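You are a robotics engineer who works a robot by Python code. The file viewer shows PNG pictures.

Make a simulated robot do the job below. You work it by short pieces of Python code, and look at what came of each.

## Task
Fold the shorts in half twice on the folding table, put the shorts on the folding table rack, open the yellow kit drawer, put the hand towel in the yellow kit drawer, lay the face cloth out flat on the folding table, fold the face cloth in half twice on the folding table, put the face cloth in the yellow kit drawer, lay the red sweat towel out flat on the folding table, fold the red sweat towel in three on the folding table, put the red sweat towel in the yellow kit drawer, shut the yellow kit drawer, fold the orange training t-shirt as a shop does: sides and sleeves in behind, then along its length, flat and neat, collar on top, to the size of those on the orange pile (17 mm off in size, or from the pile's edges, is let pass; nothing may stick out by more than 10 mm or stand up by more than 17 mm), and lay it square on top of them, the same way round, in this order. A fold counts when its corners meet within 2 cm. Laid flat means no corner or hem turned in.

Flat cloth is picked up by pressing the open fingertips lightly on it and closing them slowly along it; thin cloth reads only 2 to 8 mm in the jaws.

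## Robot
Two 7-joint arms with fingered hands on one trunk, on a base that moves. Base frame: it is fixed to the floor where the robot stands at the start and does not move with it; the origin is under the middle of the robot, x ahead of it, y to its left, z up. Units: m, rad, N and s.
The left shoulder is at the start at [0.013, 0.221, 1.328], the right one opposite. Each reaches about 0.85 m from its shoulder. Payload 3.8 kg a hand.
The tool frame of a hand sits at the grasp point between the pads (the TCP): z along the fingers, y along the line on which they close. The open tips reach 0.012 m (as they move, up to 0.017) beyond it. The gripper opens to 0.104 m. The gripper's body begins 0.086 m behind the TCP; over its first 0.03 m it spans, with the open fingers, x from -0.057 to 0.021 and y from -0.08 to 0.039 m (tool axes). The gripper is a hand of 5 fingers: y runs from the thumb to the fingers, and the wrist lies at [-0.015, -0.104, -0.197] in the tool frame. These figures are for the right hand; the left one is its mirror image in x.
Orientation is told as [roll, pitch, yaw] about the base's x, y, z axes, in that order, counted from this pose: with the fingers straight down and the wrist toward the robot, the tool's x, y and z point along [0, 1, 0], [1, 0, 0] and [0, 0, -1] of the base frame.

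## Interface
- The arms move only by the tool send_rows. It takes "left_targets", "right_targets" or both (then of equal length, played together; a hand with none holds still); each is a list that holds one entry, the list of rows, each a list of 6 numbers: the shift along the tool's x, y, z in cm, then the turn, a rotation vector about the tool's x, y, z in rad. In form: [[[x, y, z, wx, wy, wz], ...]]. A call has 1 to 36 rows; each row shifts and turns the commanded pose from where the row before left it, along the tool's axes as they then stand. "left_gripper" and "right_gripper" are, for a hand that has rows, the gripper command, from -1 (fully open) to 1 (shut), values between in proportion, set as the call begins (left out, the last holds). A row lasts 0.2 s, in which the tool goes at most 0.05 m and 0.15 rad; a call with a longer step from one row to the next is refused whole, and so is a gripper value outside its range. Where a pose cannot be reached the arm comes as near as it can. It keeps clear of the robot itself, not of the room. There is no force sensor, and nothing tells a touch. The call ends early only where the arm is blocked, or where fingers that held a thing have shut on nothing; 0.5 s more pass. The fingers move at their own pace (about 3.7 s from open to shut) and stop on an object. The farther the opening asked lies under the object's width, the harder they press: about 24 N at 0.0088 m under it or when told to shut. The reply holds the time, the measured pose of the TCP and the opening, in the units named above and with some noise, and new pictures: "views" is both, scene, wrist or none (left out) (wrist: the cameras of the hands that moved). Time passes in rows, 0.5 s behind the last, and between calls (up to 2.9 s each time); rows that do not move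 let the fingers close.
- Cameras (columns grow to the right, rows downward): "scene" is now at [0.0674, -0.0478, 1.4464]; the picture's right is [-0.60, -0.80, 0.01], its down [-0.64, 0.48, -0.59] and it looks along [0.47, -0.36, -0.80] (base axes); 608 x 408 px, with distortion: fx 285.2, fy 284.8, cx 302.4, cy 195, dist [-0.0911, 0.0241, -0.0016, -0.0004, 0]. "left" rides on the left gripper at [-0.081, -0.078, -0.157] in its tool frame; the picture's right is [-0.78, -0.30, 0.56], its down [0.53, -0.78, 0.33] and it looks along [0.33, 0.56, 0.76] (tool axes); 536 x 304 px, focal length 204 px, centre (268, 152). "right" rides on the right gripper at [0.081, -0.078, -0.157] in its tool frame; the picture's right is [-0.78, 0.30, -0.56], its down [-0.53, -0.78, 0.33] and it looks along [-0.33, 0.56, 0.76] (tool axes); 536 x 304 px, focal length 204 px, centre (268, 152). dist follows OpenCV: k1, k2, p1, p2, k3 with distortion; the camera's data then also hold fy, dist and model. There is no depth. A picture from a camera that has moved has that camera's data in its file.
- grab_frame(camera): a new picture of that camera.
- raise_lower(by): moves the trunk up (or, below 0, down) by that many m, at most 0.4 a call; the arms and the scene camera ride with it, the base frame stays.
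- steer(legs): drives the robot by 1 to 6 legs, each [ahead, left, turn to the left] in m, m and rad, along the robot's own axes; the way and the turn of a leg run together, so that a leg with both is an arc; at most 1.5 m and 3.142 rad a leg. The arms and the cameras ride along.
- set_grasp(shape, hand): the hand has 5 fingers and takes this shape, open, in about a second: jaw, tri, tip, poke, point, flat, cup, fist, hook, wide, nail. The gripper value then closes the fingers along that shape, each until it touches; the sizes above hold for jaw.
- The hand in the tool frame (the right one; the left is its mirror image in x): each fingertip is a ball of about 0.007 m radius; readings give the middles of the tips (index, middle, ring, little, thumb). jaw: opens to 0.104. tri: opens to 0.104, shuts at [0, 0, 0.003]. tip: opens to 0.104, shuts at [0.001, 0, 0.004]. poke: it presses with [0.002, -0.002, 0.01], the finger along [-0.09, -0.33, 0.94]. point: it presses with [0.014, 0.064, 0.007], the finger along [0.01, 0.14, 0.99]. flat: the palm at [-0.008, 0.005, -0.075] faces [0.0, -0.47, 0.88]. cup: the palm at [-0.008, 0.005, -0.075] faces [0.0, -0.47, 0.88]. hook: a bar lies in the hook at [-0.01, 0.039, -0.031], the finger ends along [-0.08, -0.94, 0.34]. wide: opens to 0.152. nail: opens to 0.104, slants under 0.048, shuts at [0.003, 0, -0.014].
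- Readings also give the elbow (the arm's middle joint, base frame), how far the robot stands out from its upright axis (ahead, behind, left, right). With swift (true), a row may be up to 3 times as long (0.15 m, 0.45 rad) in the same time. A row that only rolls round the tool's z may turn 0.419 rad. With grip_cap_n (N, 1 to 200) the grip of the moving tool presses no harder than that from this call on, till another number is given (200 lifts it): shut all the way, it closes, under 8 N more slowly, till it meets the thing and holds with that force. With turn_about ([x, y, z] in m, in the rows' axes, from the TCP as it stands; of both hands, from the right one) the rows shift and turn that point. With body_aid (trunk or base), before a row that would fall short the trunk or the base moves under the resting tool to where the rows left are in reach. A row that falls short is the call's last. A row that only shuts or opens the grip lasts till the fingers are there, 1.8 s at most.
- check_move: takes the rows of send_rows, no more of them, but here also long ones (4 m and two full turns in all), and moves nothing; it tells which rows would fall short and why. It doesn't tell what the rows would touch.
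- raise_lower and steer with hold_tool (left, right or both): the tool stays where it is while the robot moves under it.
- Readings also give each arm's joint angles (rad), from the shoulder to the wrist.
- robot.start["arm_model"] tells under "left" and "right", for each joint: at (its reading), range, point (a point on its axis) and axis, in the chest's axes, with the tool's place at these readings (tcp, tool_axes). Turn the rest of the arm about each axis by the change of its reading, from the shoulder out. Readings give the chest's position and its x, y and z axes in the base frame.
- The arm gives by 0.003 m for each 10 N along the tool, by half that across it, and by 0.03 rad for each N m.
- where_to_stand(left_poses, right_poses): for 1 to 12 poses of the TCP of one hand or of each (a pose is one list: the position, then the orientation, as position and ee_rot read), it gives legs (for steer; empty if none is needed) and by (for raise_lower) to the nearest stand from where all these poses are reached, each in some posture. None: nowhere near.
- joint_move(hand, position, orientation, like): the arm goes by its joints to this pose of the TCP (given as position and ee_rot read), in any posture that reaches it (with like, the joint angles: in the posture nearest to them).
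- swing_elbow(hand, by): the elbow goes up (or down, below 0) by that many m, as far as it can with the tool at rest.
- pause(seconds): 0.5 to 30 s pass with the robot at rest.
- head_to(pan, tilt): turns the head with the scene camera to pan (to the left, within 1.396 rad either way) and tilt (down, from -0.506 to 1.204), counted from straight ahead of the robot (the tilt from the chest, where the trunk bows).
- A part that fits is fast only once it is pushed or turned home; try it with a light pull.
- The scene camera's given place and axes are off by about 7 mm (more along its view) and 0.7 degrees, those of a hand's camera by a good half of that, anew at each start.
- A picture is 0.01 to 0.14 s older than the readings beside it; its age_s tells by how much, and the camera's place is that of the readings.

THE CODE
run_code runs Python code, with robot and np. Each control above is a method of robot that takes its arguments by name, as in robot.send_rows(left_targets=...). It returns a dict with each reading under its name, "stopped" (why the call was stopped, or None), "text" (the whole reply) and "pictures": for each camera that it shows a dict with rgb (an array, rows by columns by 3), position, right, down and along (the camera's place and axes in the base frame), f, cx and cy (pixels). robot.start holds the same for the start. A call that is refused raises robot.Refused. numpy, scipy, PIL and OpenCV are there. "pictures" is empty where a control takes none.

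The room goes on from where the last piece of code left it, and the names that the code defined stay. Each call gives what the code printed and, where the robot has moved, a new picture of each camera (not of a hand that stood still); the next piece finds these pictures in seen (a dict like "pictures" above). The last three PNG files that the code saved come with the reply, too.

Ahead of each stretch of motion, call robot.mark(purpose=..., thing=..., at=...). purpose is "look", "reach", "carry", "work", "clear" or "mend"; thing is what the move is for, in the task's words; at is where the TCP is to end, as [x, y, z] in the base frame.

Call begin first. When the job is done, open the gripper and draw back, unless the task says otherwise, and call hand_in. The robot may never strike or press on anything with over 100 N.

Request:
begin()

```text
The code runs in /workdir/runs/start0.
clock: 0.0
left_position: [0.4217, -0.0832, 1.1813]
left_ee_rot: [-0.002, 0.002, -0.003]
left_opening: 0.1036
left_shape: jaw
left_fingertips: [[-0.0061, 0.0582, 0.0024], [0.0116, 0.0597, 0.004], [0.0273, 0.0599, 0.0001], [0.0431, 0.0567, -0.0189], [0.0001, -0.0588, 0.0022]]
left_joint angles: [1.691, 0.237, -1.522, 1.845, -2.093, 1.627, -1.564]
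left_elbow: [0.3019, 0.2611, 1.3609]
right_position: [0.4094, -0.4332, 1.1115]
right_ee_rot: [0.002, 0.009, -0.004]
right_opening: 0.1036
right_shape: jaw
right_fingertips: [[0.0062, 0.0586, 0.0027], [-0.01, 0.0589, 0.0042], [-0.028, 0.0592, 0.0002], [-0.0436, 0.0568, -0.0188], [0.0003, -0.0589, 0.0019]]
right_joint angles: [-0.033, 0.787, 0.49, 2.059, 0.897, -1.566, 0.044]
right_elbow: [0.0301, -0.4379, 1.1311]
trunk travel left (down, up): [-0.398, 0.059]
robot x, y, heading: [-0.0019, 0.0013, 0.005]
stands out: [0.5, 0.32, 0.31, 0.5]
chest position: [-0.0267, -0.0002, 1.3282]
chest axes: [[0.9999, 0.0, -0.0104], [0.0, 1.0, 0.0001], [0.0104, -0.0001, 0.9999]]
head pan, tilt: [-0.648, 0.927]
at 0 s; pictures: scene, right, left
```

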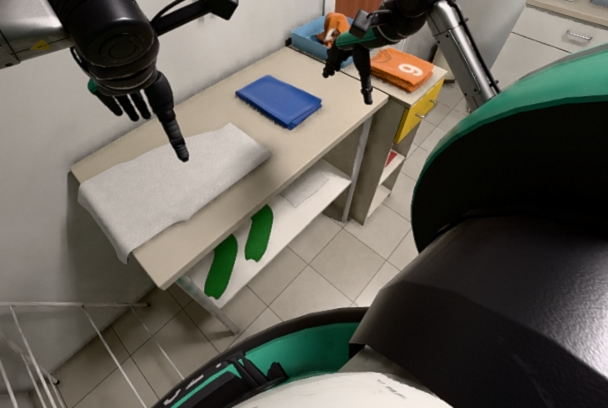

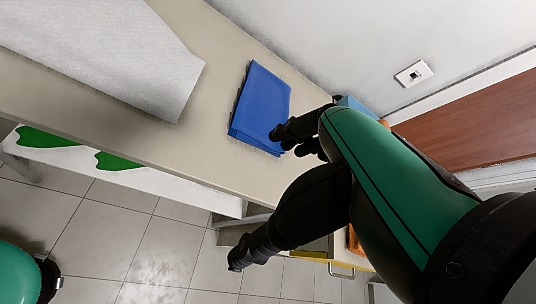

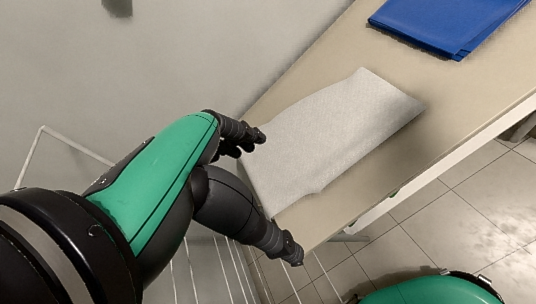

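```python
import json, os
s=robot.start
for k,v in s.items():
    if k=='pictures':
        for c,p in v.items():
            print(c,{kk:(vv if kk!='rgb' else vv.shape) for kk,vv in p.items()})
    else: print(k,':',v)
print([m for m in dir(robot) if not m.startswith('_')])
print(os.listdir('.'))
from PIL import Image
im=Image.fromarray(s['pictures']['scene']['rgb']); im.resize((im.width*3,im.height*3),Image.BICUBIC).save('s0.png')
```

```text
stopped : None
text : clock: 0.0
left_position: [0.4217, -0.0832, 1.1813]
left_ee_rot: [-0.002, 0.002, -0.003]
left_opening: 0.1036
left_shape: jaw
left_fingertips: [[-0.0061, 0.0582, 0.0024], [0.0116, 0.0597, 0.004], [0.0273, 0.0599, 0.0001], [0.0431, 0.0567, -0.0189], [0.0001, -0.0588, 0.0022]]
left_joint angles: [1.691, 0.237, -1.522, 1.845, -2.093, 1.627, -1.564]
left_elbow: [0.3019, 0.2611, 1.3609]
right_position: [0.4094, -0.4332, 1.1115]
right_ee_rot: [0.002, 0.009, -0.004]
right_opening: 0.1036
right_shape: jaw
right_fingertips: [[0.0062, 0.0586, 0.0027], [-0.01, 0.0589, 0.0042], [-0.028, 0.0592, 0.0002], [-0.0436, 0.0568, -0.0188], [0.0003, -0.0589, 0.0019]]
right_joint angles: [-0.033, 0.787, 0.49, 2.059, 0.897, -1.566, 0.044]
right_elbow: [0.0301, -0.4379, 1.1311]
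trunk travel left (down, up): [-0.398, 0.059]
robot x, y, heading: [-0.0019, 0.0013, 0.005]
stands out: [0.5, 0.32, 0.31, 0.5]
chest position: [-0.0267, -0.0002, 1.3282]
chest axes: [[0.9999, 0.0, -0.0104], [0.0, 1.0, 0.0001], [0.0104, -0.0001, 0.9999]]
head pan, tilt: [-0.648, 0.927]
clock : 0.0
left_position : [0.4217, -0.0832, 1.1813]
left_ee_rot : [-0.002, 0.002, -0.003]
left_opening : 0.1036
left_shape : jaw
left_fingertips : [[-0.0061, 0.0582, 0.0024], [0.0116, 0.0597, 0.004], [0.0273, 0.0599, 0.0001], [0.0431, 0.0567, -0.0189], [0.0001, -0.0588, 0.0022]]
left_joint angles : [1.691, 0.237, -1.522, 1.845, -2.093, 1.627, -1.564]
left_elbow : [0.3019, 0.2611, 1.3609]
right_position : [0.4094, -0.4332, 1.1115]
right_ee_rot : [0.002, 0.009, -0.004]
right_opening : 0.1036
right_shape : jaw
right_fingertips : [[0.0062, 0.0586, 0.0027], [-0.01, 0.0589, 0.0042], [-0.028, 0.0592, 0.0002], [-0.0436, 0.0568, -0.0188], [0.0003, -0.0589, 0.0019]]
right_joint angles : [-0.033, 0.787, 0.49, 2.059, 0.897, -1.566, 0.044]
right_elbow : [0.0301, -0.4379, 1.1311]
trunk travel left (down, up) : [-0.398, 0.059]
robot x, y, heading : [-0.0019, 0.0013, 0.005]
stands out : [0.5, 0.32, 0.31, 0.5]
chest position : [-0.0267, -0.0002, 1.3282]
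chest axes : [[0.9999, 0.0, -0.0104], [0.0, 1.0, 0.0001], [0.0104, -0.0001, 0.9999]]
head pan, tilt : [-0.648, 0.927]
scene {'position': array([ 0.0674, -0.0478,  1.4464]), 'right': array([-0.6036, -0.7973,  0.0062]), 'down': array([-0.6435,  0.4826, -0.5942]), 'along': array([ 0.4707, -0.3626, -0.8043]), 'f': 285.2, 'cx': 302.4, 'cy': 195.0, 'fy': 284.8, 'dist': array([-0.0911,  0.0241, -0.0016, -0.0004,  0.    ]), 'model': 'radial', 'age_s': 0.035, 'rgb': (408, 608, 3)}
right {'position': array([ 0.3332, -0.3522,  1.269 ]), 'right': array([ 0.2979, -0.7785,  0.5524]), 'down': array([-0.7815, -0.5312, -0.3272]), 'along': array([ 0.5482, -0.3342, -0.7667]), 'f': 204.4, 'cx': 268.0, 'cy': 152.0, 'age_s': 0.019, 'rgb': (304, 536, 3)}
left {'position': array([ 0.3443, -0.1647,  1.3383]), 'right': array([-0.2988, -0.7767, -0.5546]), 'down': array([-0.7762,  0.5359, -0.3323]), 'along': array([ 0.5553,  0.3312, -0.7629]), 'f': 204.4, 'cx': 268.0, 'cy': 152.0, 'age_s': 0.039, 'rgb': (304, 536, 3)}
arm_model : {'left': {'at': [1.69053, 0.23754, -1.52123, 1.84516, -2.09335, 1.627, -1.56364], 'range': [[-1.15192, 2.96706], [-0.40143, 2.56563], [-2.56563, 2.56563], [0.03491, 2.51327], [-2.86234, 2.86234], [-2.00713, 2.00713], [-3.00197, 3.00197]], 'point': [[0.0398, 0.1522, 0.0002], [0.0398, 0.2213, 0.0002], [0.1243, 0.2419, 0.0104], [0.3283, 0.2612, 0.0365], [0.3531, 0.1554, 0.0449], [0.3436, -0.0672, 0.0545], [0.3771, -0.0674, 0.0109]], 'axis': [[0.0, -1.0, 0.0001], [-0.1197, 0.0001, 0.9928], [-0.9649, -0.2353, -0.1163], [0.1311, -0.0482, -0.9902], [0.0426, 0.9982, -0.043], [0.7929, -0.0076, 0.6093], [-0.6093, 0.0038, 0.7929]], 'slides': [False, False, False, False, False, False, False], 'tcp': [0.4499, -0.083, -0.1417], 'tool_axes': [[0.0027, 1.0, -0.0027], [1.0, -0.0027, 0.0094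], [0.0094, -0.0028, -1.0]]}, 'right': {'at': [-0.03368, 0.78679, 0.49009, 2.05949, 0.89692, -1.56591, 0.04346], 'range': [[-1.15192, 2.96706], [-0.40143, 2.56563], [-2.56563, 2.56563], [0.03491, 2.51327], [-2.86234, 2.86234], [-2.00713, 2.00713], [-3.00197, 3.00197]], 'point': [[0.0398, -0.1519, 0.0003], [0.0398, -0.2209, 0.0003], [0.0377, -0.283, -0.0615], [0.0593, -0.4376, -0.1968], [0.155, -0.4566, -0.1481], [0.3333, -0.4479, -0.0144], [0.3665, -0.4479, -0.0583]], 'axis': [[0.0, -1.0, 0.0001], [-0.9994, 0.0, 0.0335], [-0.0237, -0.7082, -0.7056], [-0.4495, -0.6229, 0.6403], [0.7995, 0.0391, 0.5994], [0.0307, -0.9992, 0.0241], [0.6037, -0.0007, -0.7972]], 'slides': [False, False, False, False, False, False, False], 'tcp': [0.4383, -0.4329, -0.2114], 'tool_axes': [[0.0039, 1.0, 0.0021], [1.0, -0.0039, 0.0024], [0.0024, 0.0021, -1.0]]}}
['Refused', 'start']
['now.json', '.link', '.new', '.mark', '.shown', 'printed.txt', 'pics']
at 0 s; pictures: s0.png
```

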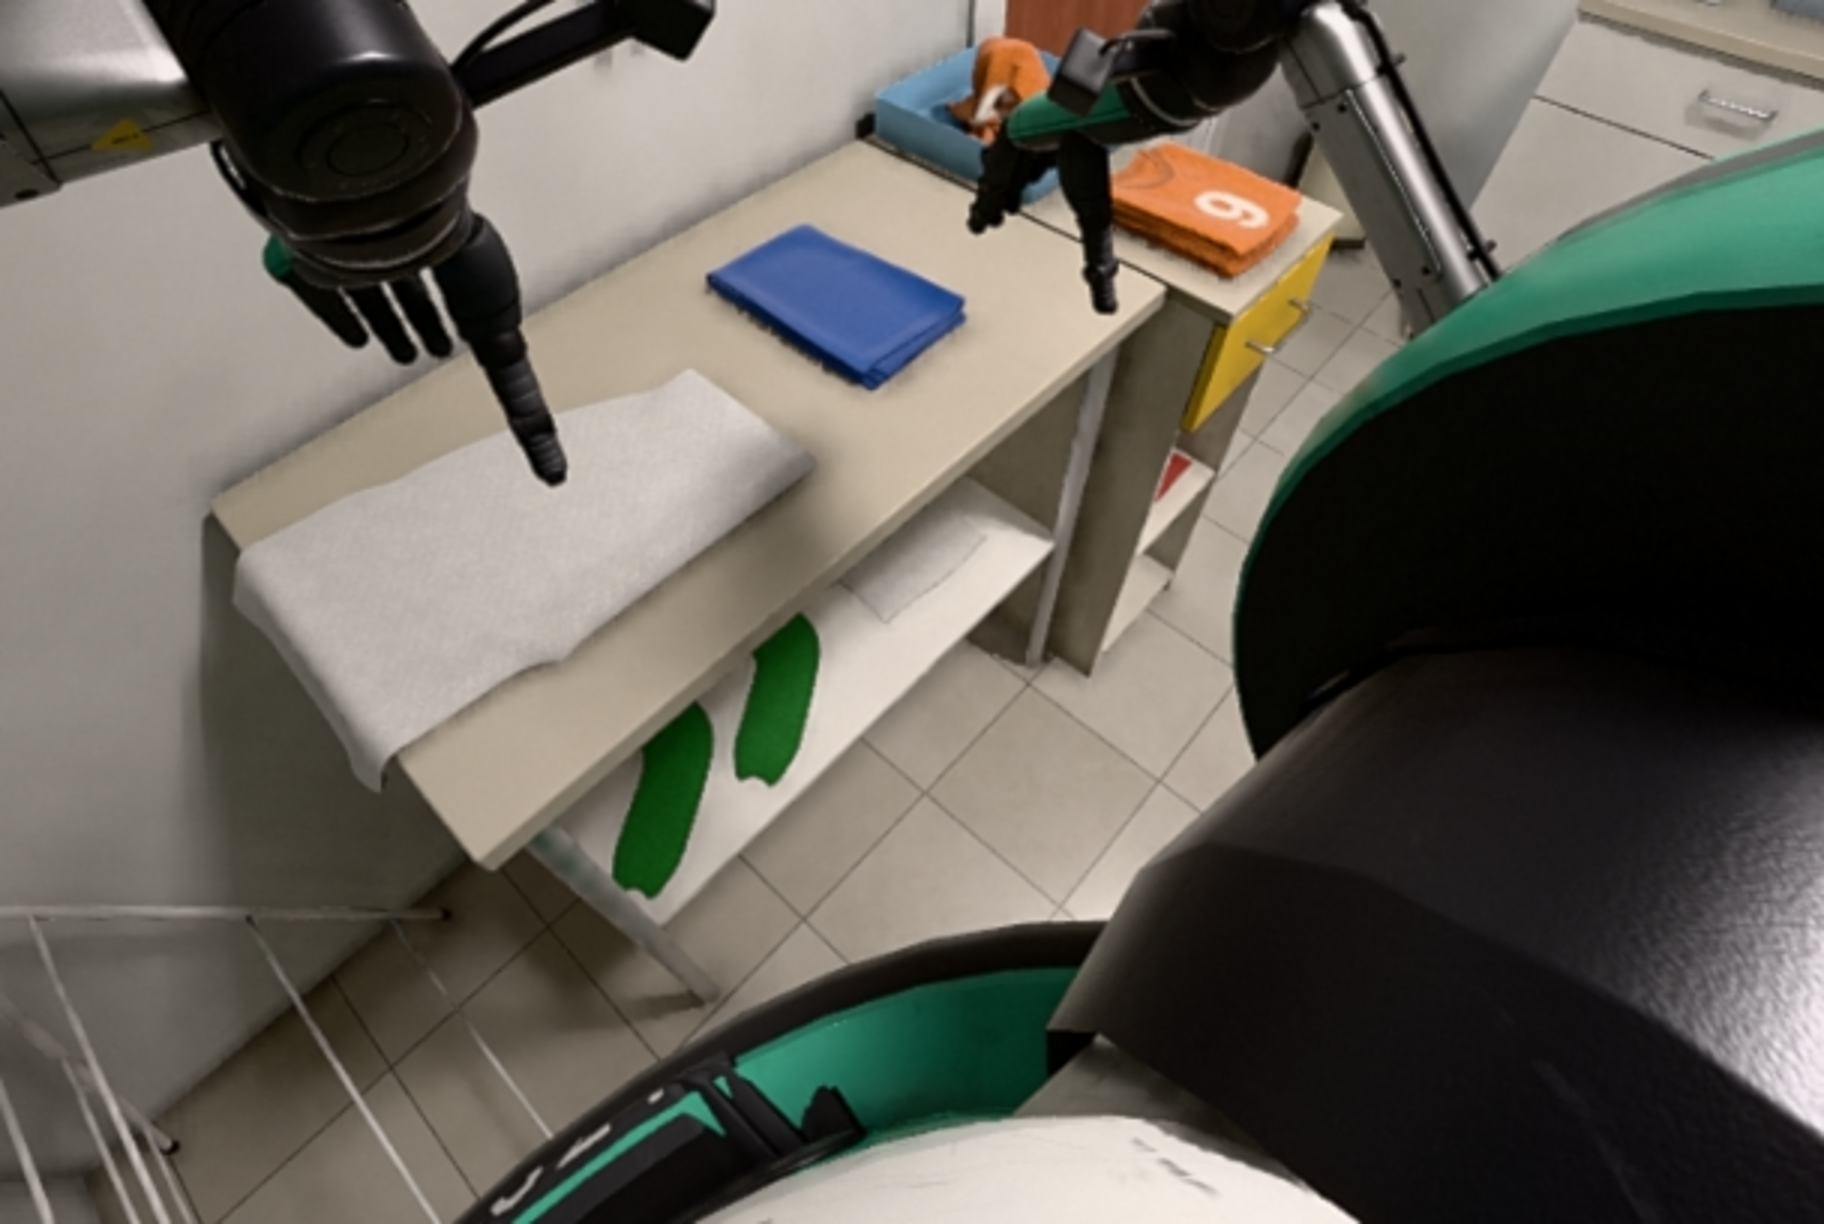

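```python
lib = r'''
import numpy as np, cv2, pickle, os
from PIL import Image, ImageDraw
from scipy.spatial.transform import Rotation as Rot
def K_of(p):
    return np.array([[p['f'],0,p['cx']],[0,p.get('fy',p['f']),p['cy']],[0,0,1.]])
def D_of(p):
    return np.array(p['dist'],float) if p.get('dist') is not None else np.zeros(5)
def Rc(p): return np.array([p['right'],p['down'],p['along']],float)
def ray(p,uv):
    uv=np.array(uv,float).reshape(-1,1,2)
    n=cv2.undistortPointsIter(uv,K_of(p),D_of(p),None,None,(cv2.TERM_CRITERIA_COUNT|cv2.TERM_CRITERIA_EPS,50,1e-10)).reshape(-1,2)
    d=np.c_[n,np.ones(len(n))]@Rc(p)
    return d/np.linalg.norm(d,axis=1,keepdims=True)
def onz(p,uv,z):
    d=ray(p,uv); o=np.array(p['position'])
    t=(z-o[2])/d[:,2]
    r=o+d*t[:,None]
    return r[0] if np.ndim(uv)==1 else r
def onplane(p,uv,ax,v):
    d=ray(p,uv); o=np.array(p['position'])
    t=(v-o[ax])/d[:,ax]
    r=o+d*t[:,None]
    return r[0] if np.ndim(uv)==1 else r
def proj(p,P):
    P=np.array(P,float); one=P.ndim==1; P=P.reshape(-1,3)
    c=(P-np.array(p['position']))@Rc(p).T
    z=np.maximum(c[:,2],1e-6); x=c[:,0]/z; y=c[:,1]/z
    k1,k2,p1,p2,k3=D_of(p); r2=x*x+y*y
    rad=1+k1*r2+k2*r2*r2+k3*r2**3
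    xd=x*rad+2*p1*x*y+p2*(r2+2*x*x); yd=y*rad+p1*(r2+2*y*y)+2*p2*x*y
    K=K_of(p); uv=np.c_[K[0,0]*xd+K[0,2],K[1,1]*yd+K[1,2]]
    uv[c[:,2]<=0]=-1e4
    return uv[0] if one else uv
def tri(obs):
    A=np.zeros((3,3)); b=np.zeros(3)
    for p,uv in obs:
        d=ray(p,uv)[0]; M=np.eye(3)-np.outer(d,d); A+=M; b+=M@np.array(p['position'])
    X=np.linalg.solve(A,b)
    return X,[np.round(proj(p,X)-np.array(uv),1) for p,uv in obs]
def up(p,name,k=3,box=None,grid=0,pts=None,gain=1.0):
    a=p['rgb'] if isinstance(p,dict) else p
    if gain!=1: a=np.clip(255*(a/255.)**(1/gain),0,255).astype(np.uint8)
    im=Image.fromarray(a)
    x0,y0=0,0
    if box: im=im.crop(box); x0,y0=box[:2]
    im=im.resize((int(im.width*k),int(im.height*k)),Image.BICUBIC)
    d=ImageDraw.Draw(im)
    if grid:
        for u in range((x0//grid+1)*grid,x0+int(im.width/k),grid):
            X=(u-x0+.5)*k; d.line([X,0,X,8],fill=(255,0,0)); d.text((X+2,8),str(u),fill=(255,0,0))
            for v in range((y0//grid+1)*grid,y0+int(im.height/k),grid):
                Y=(v-y0+.5)*k; d.line([X-2,Y,X+2,Y],fill=(255,0,255)); d.line([X,Y-2,X,Y+2],fill=(255,0,255))
        for v in range((y0//grid+1)*grid,y0+int(im.height/k),grid):
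            Y=(v-y0+.5)*k; d.line([0,Y,8,Y],fill=(255,0,0)); d.text((10,Y-5),str(v),fill=(255,0,0))
    if pts is not None:
        for P in pts:
            u,v=proj(p,P); X=(u-x0+.5)*k; Y=(v-y0+.5)*k
            d.ellipse([X-3,Y-3,X+3,Y+3],outline=(0,255,0))
    im.save(name)
def ortho(p,z,xr,yr,res=0.001,name=None,grid=0.05,pts=None,gain=1.0):
    # top view: up = +x, left = +y
    xs=np.arange(xr[1],xr[0],-res); ys=np.arange(yr[1],yr[0],-res)
    X,Y=np.meshgrid(xs,ys,indexing='ij')
    uv=proj(p,np.c_[X.ravel(),Y.ravel(),np.full(X.size,z)]).astype(np.float32)
    a=cv2.remap(p['rgb'],uv[:,0].reshape(X.shape),uv[:,1].reshape(X.shape),cv2.INTER_CUBIC)
    if name:
        b=a if gain==1 else np.clip(255*(a/255.)**(1/gain),0,255).astype(np.uint8)
        im=Image.fromarray(b); d=ImageDraw.Draw(im)
        if grid:
            for x in np.arange(np.ceil(xr[0]/grid)*grid,xr[1],grid):
                r=(xr[1]-x)/res; d.text((2,r-5),'%.2f'%x,fill=(255,0,0))
                for y in np.arange(np.ceil(yr[0]/grid)*grid,yr[1],grid):
                    c=(yr[1]-y)/res; d.line([c-3,r,c+3,r],fill=(255,0,255)); d.line([c,r-3,c,r+3],fill=(255,0,255))
            for y in np.arange(np.ceil(yr[0]/grid)*grid,yr[1],grid):
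                c=(yr[1]-y)/res; d.text((c-12,2),'%.2f'%y,fill=(255,0,0))
        if pts is not None:
            for P in pts:
                r=(xr[1]-P[0])/res; c=(yr[1]-P[1])/res; d.ellipse([c-4,r-4,c+4,r+4],outline=(0,255,0))
        im.save(name)
    return a
'''
open('/workdir/lib.py','w').write(lib)
exec(lib)
np.set_printoptions(precision=4,suppress=True,linewidth=160)
S0=robot.start['pictures']
robot.mark(purpose='look',thing='folding table and drying rack',at=[0.4217,-0.0832,1.1813])
r=robot.head_to(pan=0.55,tilt=0.7)
P1=r['pictures']['scene']; up(P1,'a.png',2.5)
print(r['text'])
```

```text
clock: 1.8
left_position: [0.4217, -0.0832, 1.1813]
left_ee_rot: [-0.002, 0.002, -0.003]
left_opening: 0.1036
left_shape: jaw
left_fingertips: [[-0.0061, 0.0582, 0.0024], [0.0116, 0.0597, 0.004], [0.0273, 0.0599, 0.0001], [0.0431, 0.0567, -0.0189], [0.0001, -0.0588, 0.0022]]
left_joint angles: [1.691, 0.237, -1.522, 1.845, -2.093, 1.627, -1.564]
left_elbow: [0.3019, 0.2611, 1.3609]
right_position: [0.4094, -0.4332, 1.1116]
right_ee_rot: [0.002, 0.009, -0.004]
right_opening: 0.1036
right_shape: jaw
right_fingertips: [[0.0062, 0.0586, 0.0027], [-0.01, 0.0589, 0.0042], [-0.028, 0.0592, 0.0002], [-0.0436, 0.0568, -0.0188], [0.0003, -0.0589, 0.0019]]
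right_joint angles: [-0.033, 0.787, 0.49, 2.059, 0.897, -1.566, 0.044]
right_elbow: [0.0301, -0.4379, 1.1311]
trunk travel left (down, up): [-0.398, 0.059]
robot x, y, heading: [-0.0019, 0.0013, 0.005]
stands out: [0.5, 0.32, 0.31, 0.5]
chest position: [-0.0268, -0.0002, 1.3282]
chest axes: [[0.9999, 0.0, -0.0104], [0.0, 1.0, 0.0001], [0.0104, -0.0001, 0.9999]]
head pan, tilt: [0.548, 0.7]
at 2 s; pictures: scene, a.png
```

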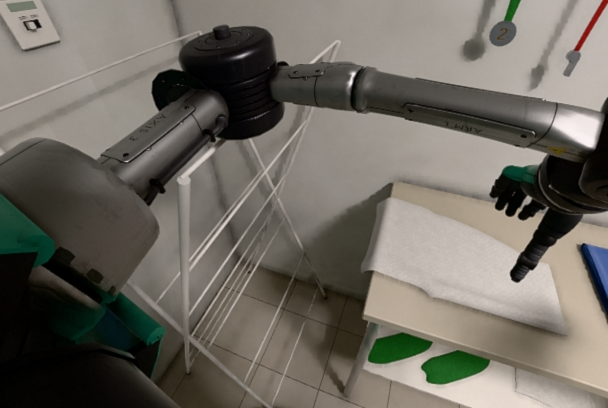

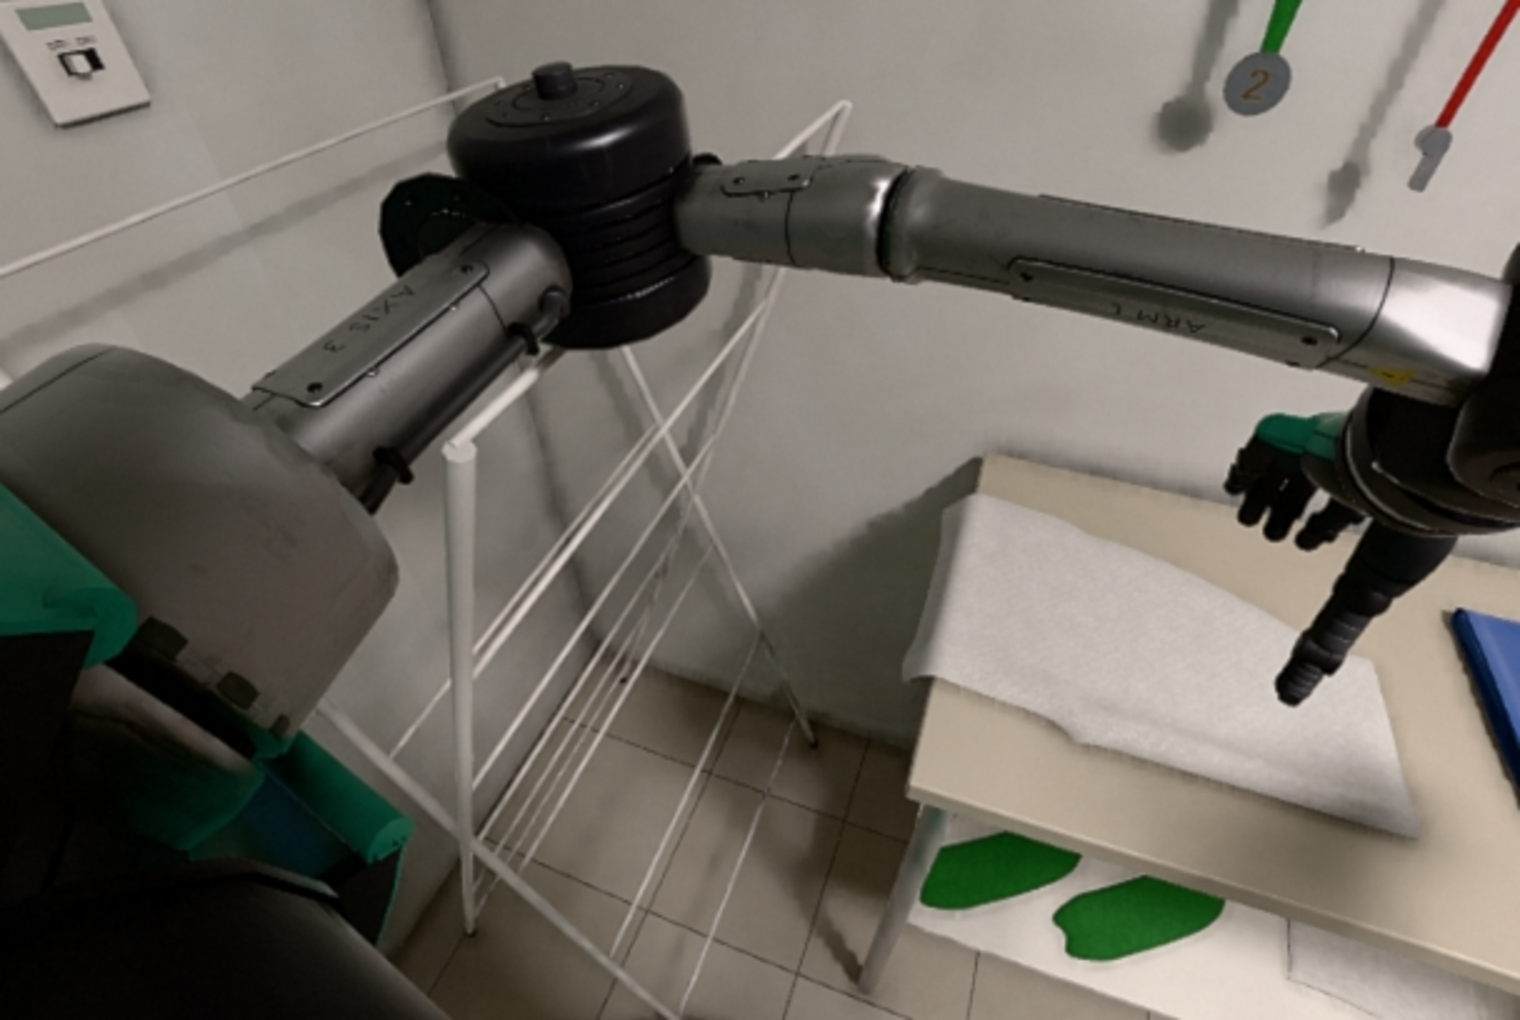

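```python
up(S0['right'],'a.png',3,grid=20); up(S0['left'],'b.png',3,grid=20); up(S0['scene'],'c.png',4,box=(50,0,470,340),grid=20)
```

```text
at 2 s; pictures: a.png, b.png, c.png
```

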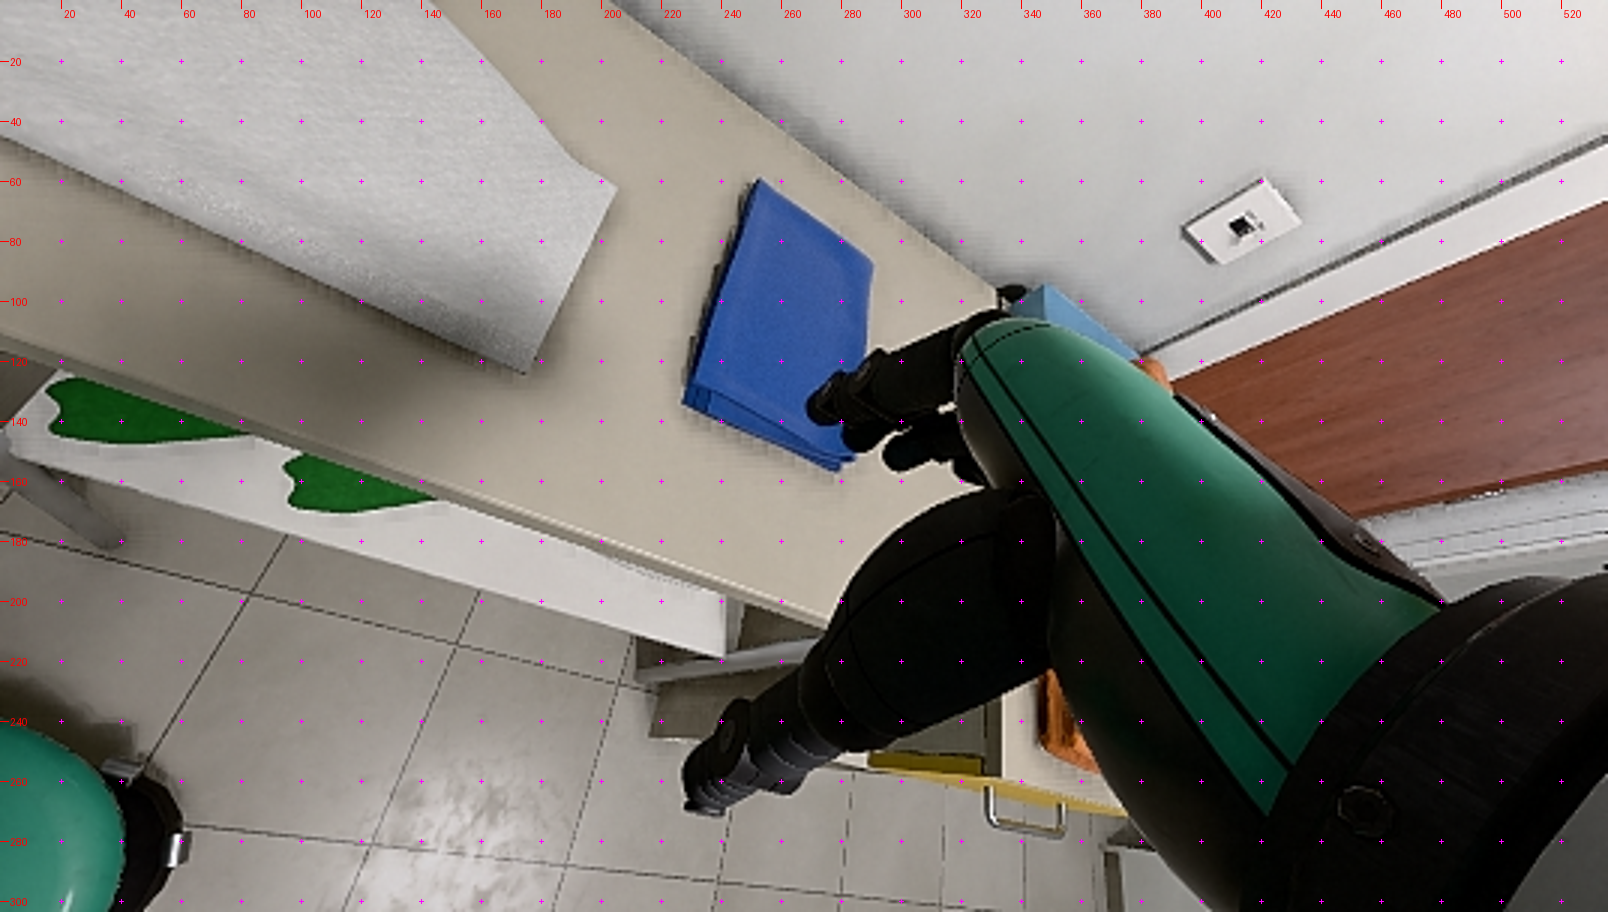

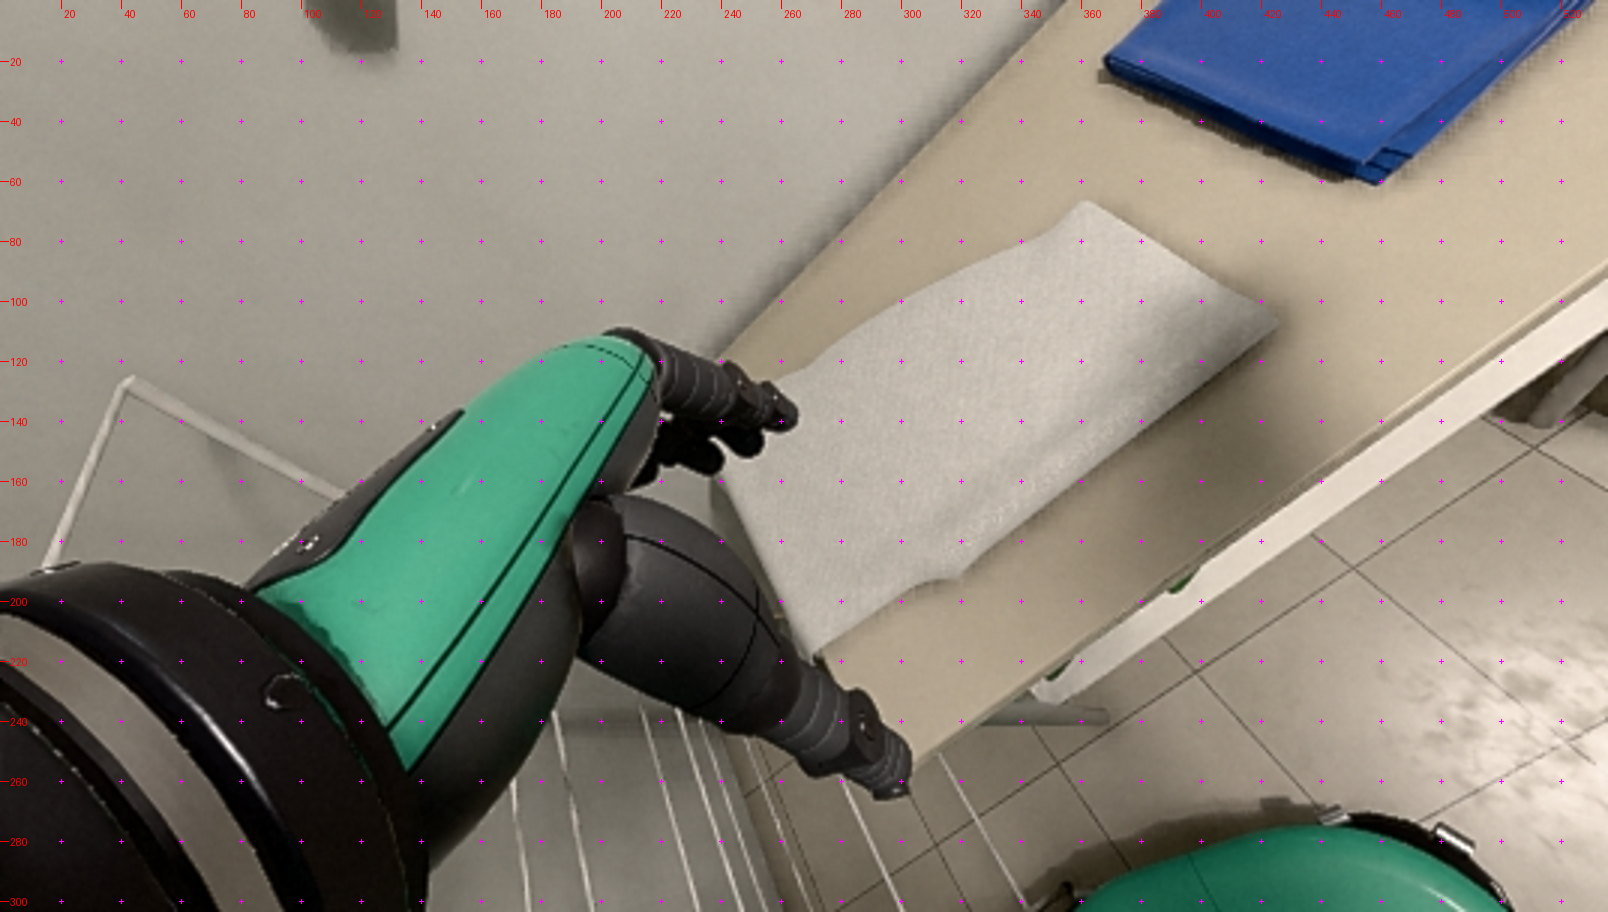

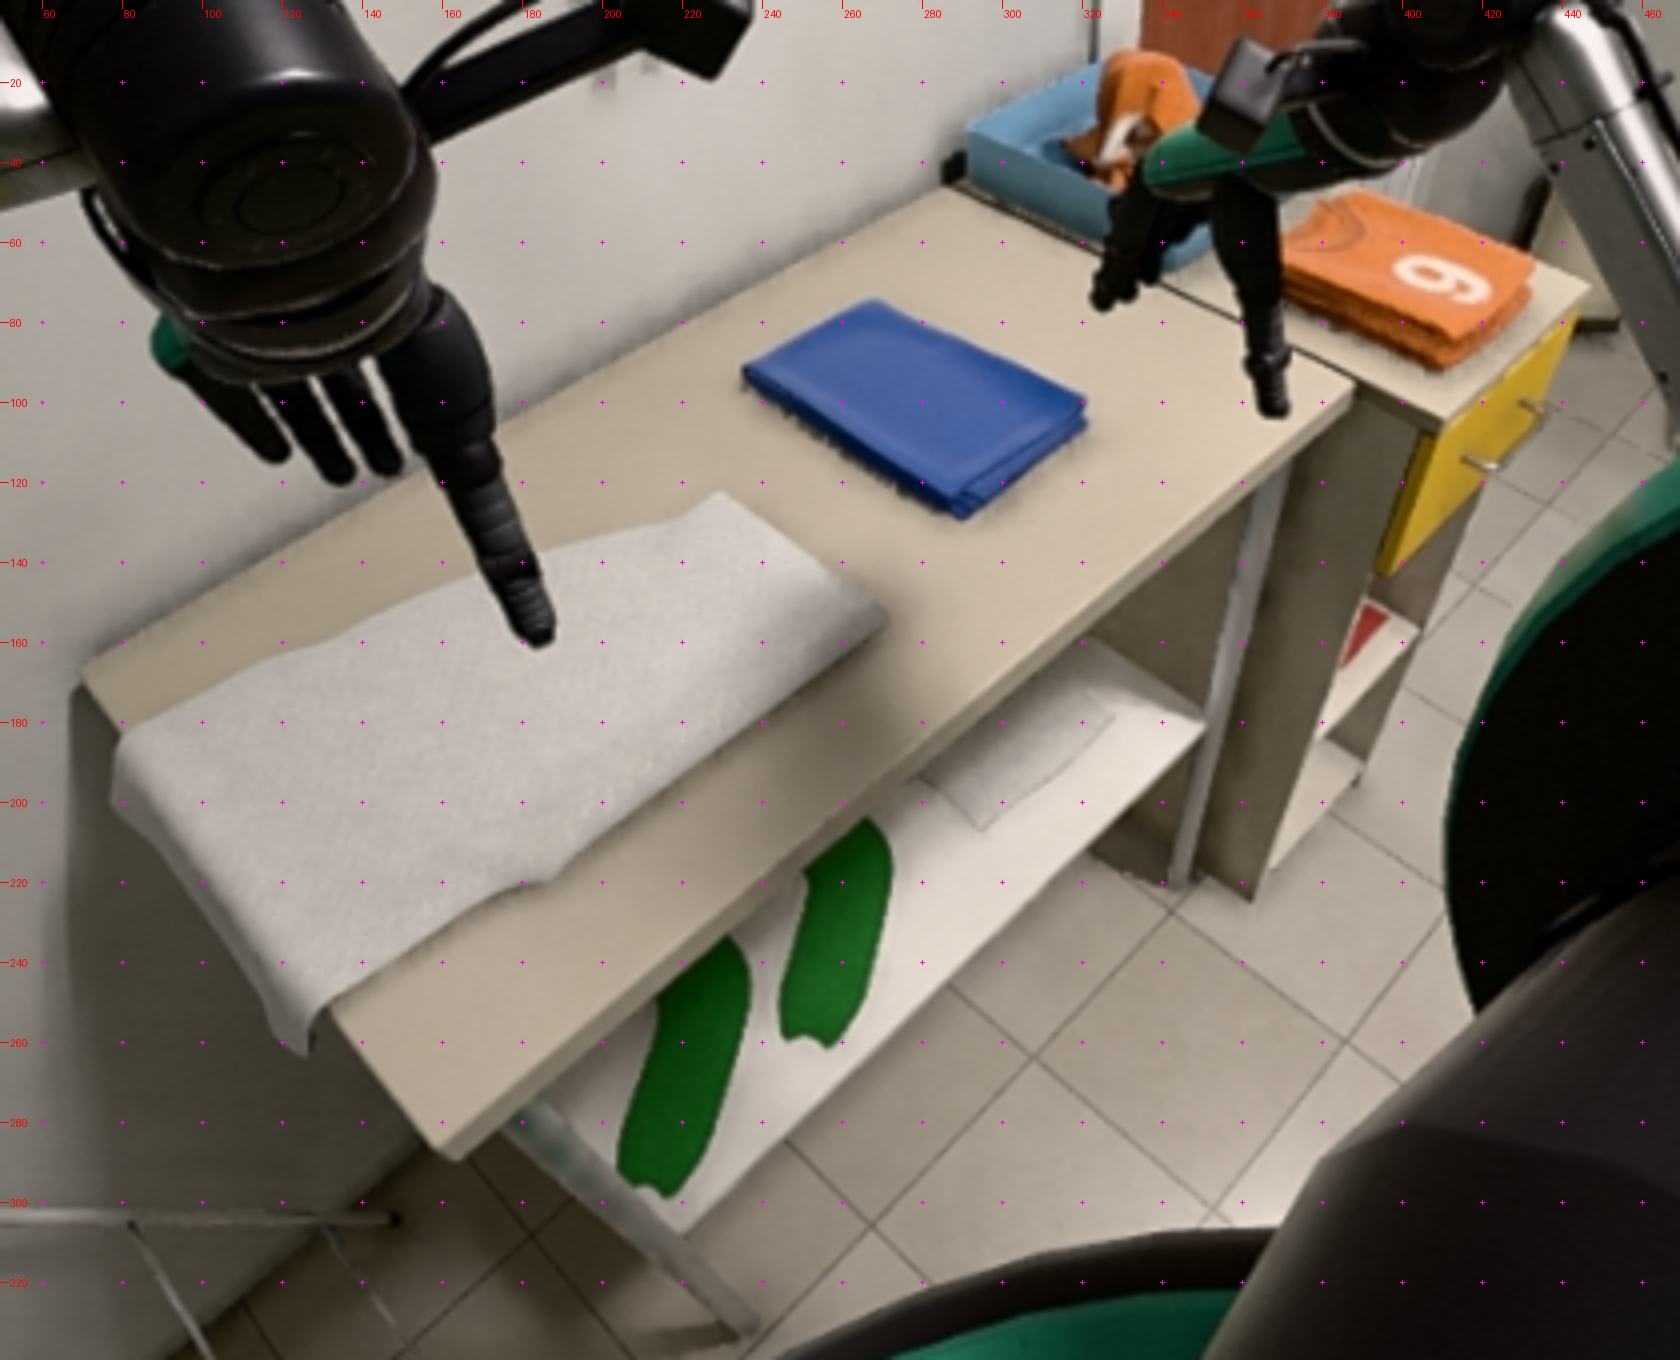

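```python
sc,R0,L0=S0['scene'],S0['right'],S0['left']
print('white far corner',tri([(sc,(229.3,122.2)),(R0,(205.2,62)),(L0,(361.5,66.3))]))
print('white near corner',tri([(sc,(271,154.2)),(R0,(174.7,124)),(L0,(426,107))]))
print('  RL only',tri([(R0,(205.2,62)),(L0,(361.5,66.3))]),tri([(R0,(174.7,124)),(L0,(426,107))]))
print('blue near-left',tri([(sc,(290,129)),(R0,(227,134)),(L0,(459,61))]))
print('blue far-left',tri([(sc,(235.3,92)),(R0,(252.5,59)),(L0,(367.5,20))]))
print('sock1',tri([(sc,(256.5,261.5)),(R0,(96.5,168))]))
print('sock0',tri([(sc,(216.5,299)),(R0,(17,144))]))
print('rack corner R',tri([(sc,(350.5,180.5)),(R0,(241,218.5))]))
print('table far right',tri([(sc,(285,47)),(R0,(332,103))]))
print('handle',tri([(sc,(421,116)),(R0,(331,275))]),tri([(sc,(436,103)),(R0,(354,278))]))
for uv in [(1030/3,680/3),(925/3,793/3)]: print(onz(sc,uv,0))
for uv in [(635/3,688/3),(456/3,645/3),(249/3,592/3)]: print(onz(R0,uv,0))
```

```text
white far corner (array([ 0.7161, -0.285 ,  0.9014]), [array([3.1, 2. ]), array([ 1.3, -3.5]), array([-1.6,  0.7])])
white near corner (array([ 0.5379, -0.3135,  0.8996]), [array([3., 1.]), array([ 0.7, -3.9]), array([-1.4,  1.2])])
  RL only (array([ 0.7125, -0.2878,  0.8987]), [array([ 1.2, -1. ]), array([0.4, 1.5])]) (array([ 0.5363, -0.3167,  0.8957]), [array([ 1.4, -1.4]), array([0.8, 1.7])])
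blue near-left (array([ 0.5795, -0.4047,  0.9084]), [array([2.5, 1.7]), array([ 0.5, -4.2]), array([0.1, 0.2])])
blue far-left (array([ 0.8284, -0.3688,  0.9078]), [array([3. , 2.5]), array([ 1.1, -2.9]), array([-2., -0.])])
sock1 (array([ 0.4877, -0.1737,  0.48  ]), [array([1.7, 0.7]), array([-0.1, -2.2])])
sock0 (array([0.4562, 0.0087, 0.473 ]), [array([1.5, 0.7]), array([ 0., -2.])])
rack corner R (array([ 0.529 , -0.6551,  0.5523]), [array([1.1, 0. ]), array([-0.4, -1.1])])
table far right (array([ 1.0673, -0.7354,  0.8422]), [array([3.7, 5.4]), array([ 3. , -5.9])])
handle (array([ 0.4134, -0.7778,  0.893 ]), [array([-0.4,  0.3]), array([0.6, 0.4])]) (array([ 0.4342, -0.8857,  0.8803]), [array([-1.7,  1.4]), array([2.7, 1.5])])
[ 0.5861 -0.7522  0.    ]
[ 0.5248 -0.4453  0.    ]
[ 0.5406 -0.7424  0.    ]
[ 0.4818 -0.4125  0.    ]
[ 0.4329 -0.1129  0.    ]
at 2 s; pictures: none, as the robot has not moved
```

```python
ortho(sc,0.89,(0.25,1.1),(-1.2,0.35),res=0.001,name='a.png')
ortho(L0,0.89,(0.25,1.1),(-0.8,0.35),res=0.001,name='b.png')
ortho(P1,0.89,(0.25,1.1),(-0.5,0.6),res=0.001,name='c.png')
```

```text
at 2 s; pictures: a.png, b.png, c.png
```

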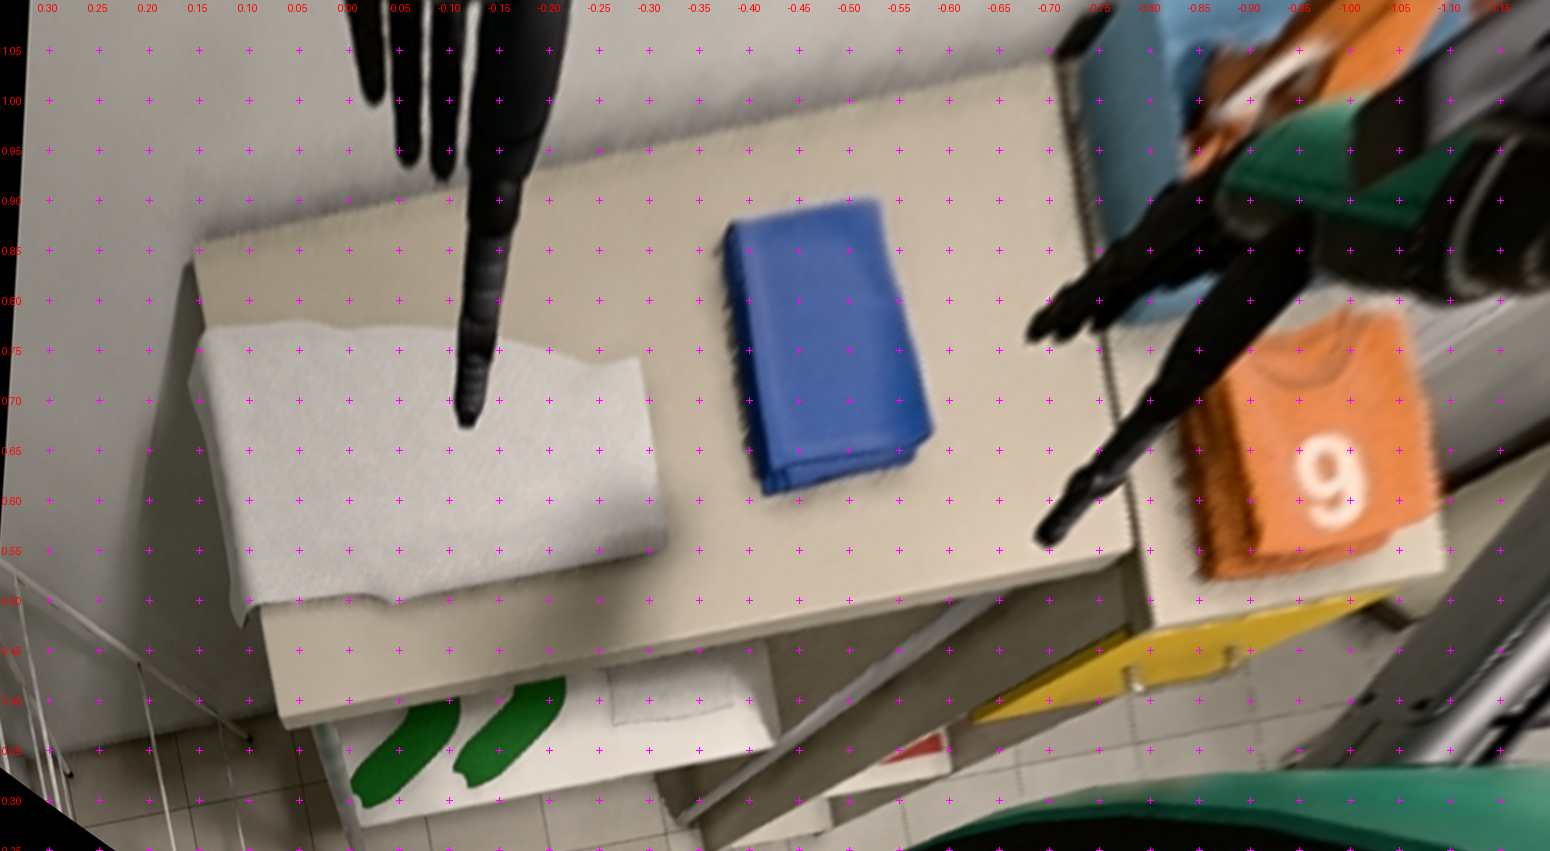

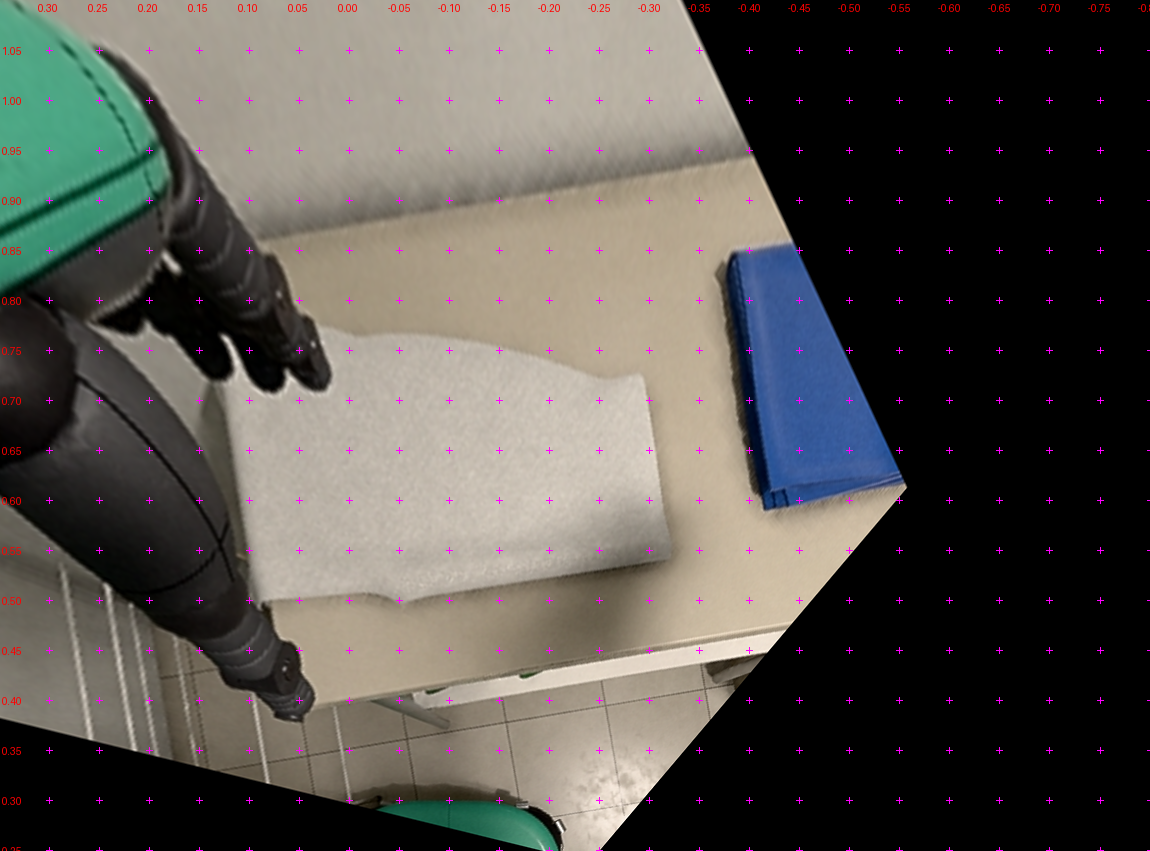

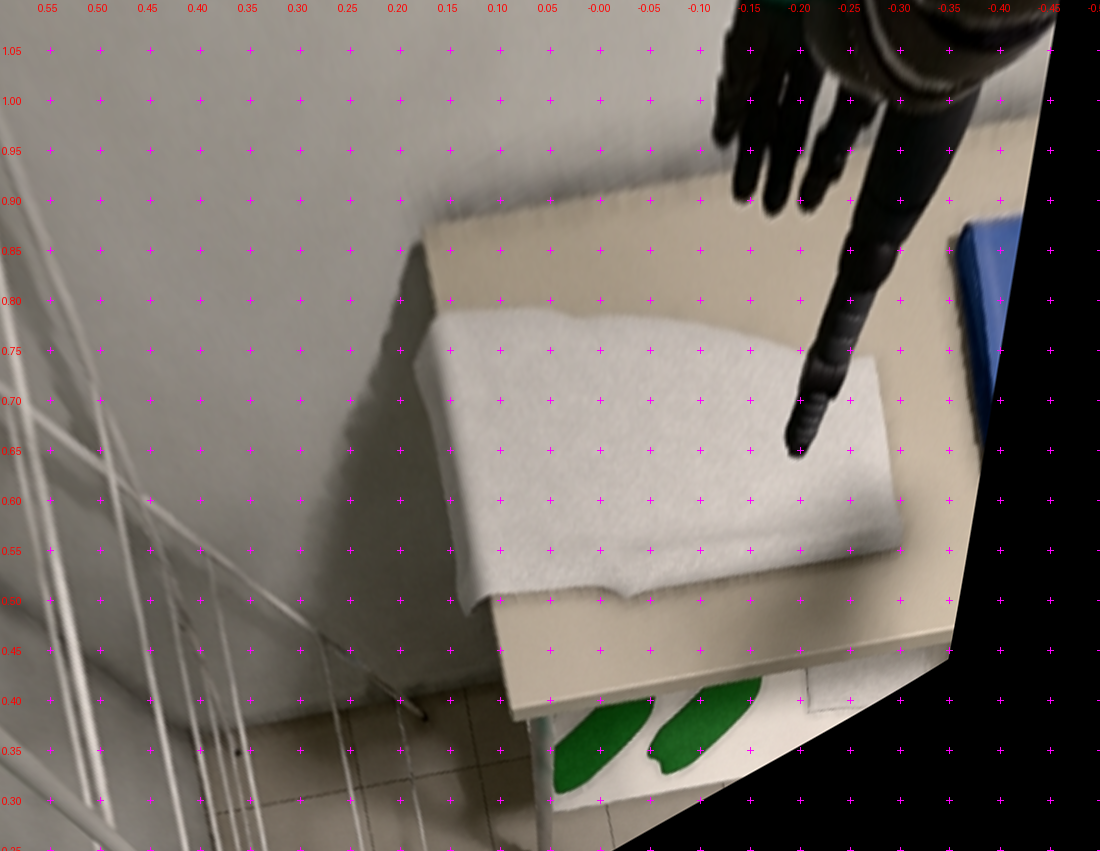

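```python
import time
def avg(cam,n=6):
    ps=[]
    for i in range(n):
        g=robot.grab_frame(camera=cam)
        ps.append(g['pictures'][cam])
    p=dict(ps[-1]); p['rgb']=np.clip(np.mean([q['rgb'].astype(float) for q in ps],0)+.5,0,255).astype(np.uint8)
    for k in ['position','right','down','along']: p[k]=np.mean([q[k] for q in ps],0)
    print(cam,'pos sd',np.std([q['position'] for q in ps],0),'along sd',np.std([q['along'] for q in ps],0), g.get('clock'))
    return p
Ra=avg('right'); La=avg('left'); P1a=avg('scene')
def enh(p,name,k,box,lo=None,hi=None):
    a=p['rgb'][box[1]:box[3],box[0]:box[2]].astype(float)
    lo=np.percentile(a,2) if lo is None else lo; hi=np.percentile(a,99.8) if hi is None else hi
    a=np.clip((a-lo)/(hi-lo)*255,0,255).astype(np.uint8)
    Image.fromarray(a).resize((int(a.shape[1]*k),int(a.shape[0]*k)),Image.LANCZOS).save(name)
enh(Ra,'a.png',7,(0,0,230,150),90,230); enh(La,'b.png',7,(225,55,440,230),90,230); enh(P1a,'c.png',7,(350,180,580,350),70,210)
```

```text
right pos sd [0. 0. 0.] along sd [0. 0. 0.] None
left pos sd [0. 0. 0.] along sd [0. 0. 0.] None
scene pos sd [0. 0. 0.] along sd [0. 0. 0.] None
at 2 s; pictures: a.png, b.png, c.png
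```

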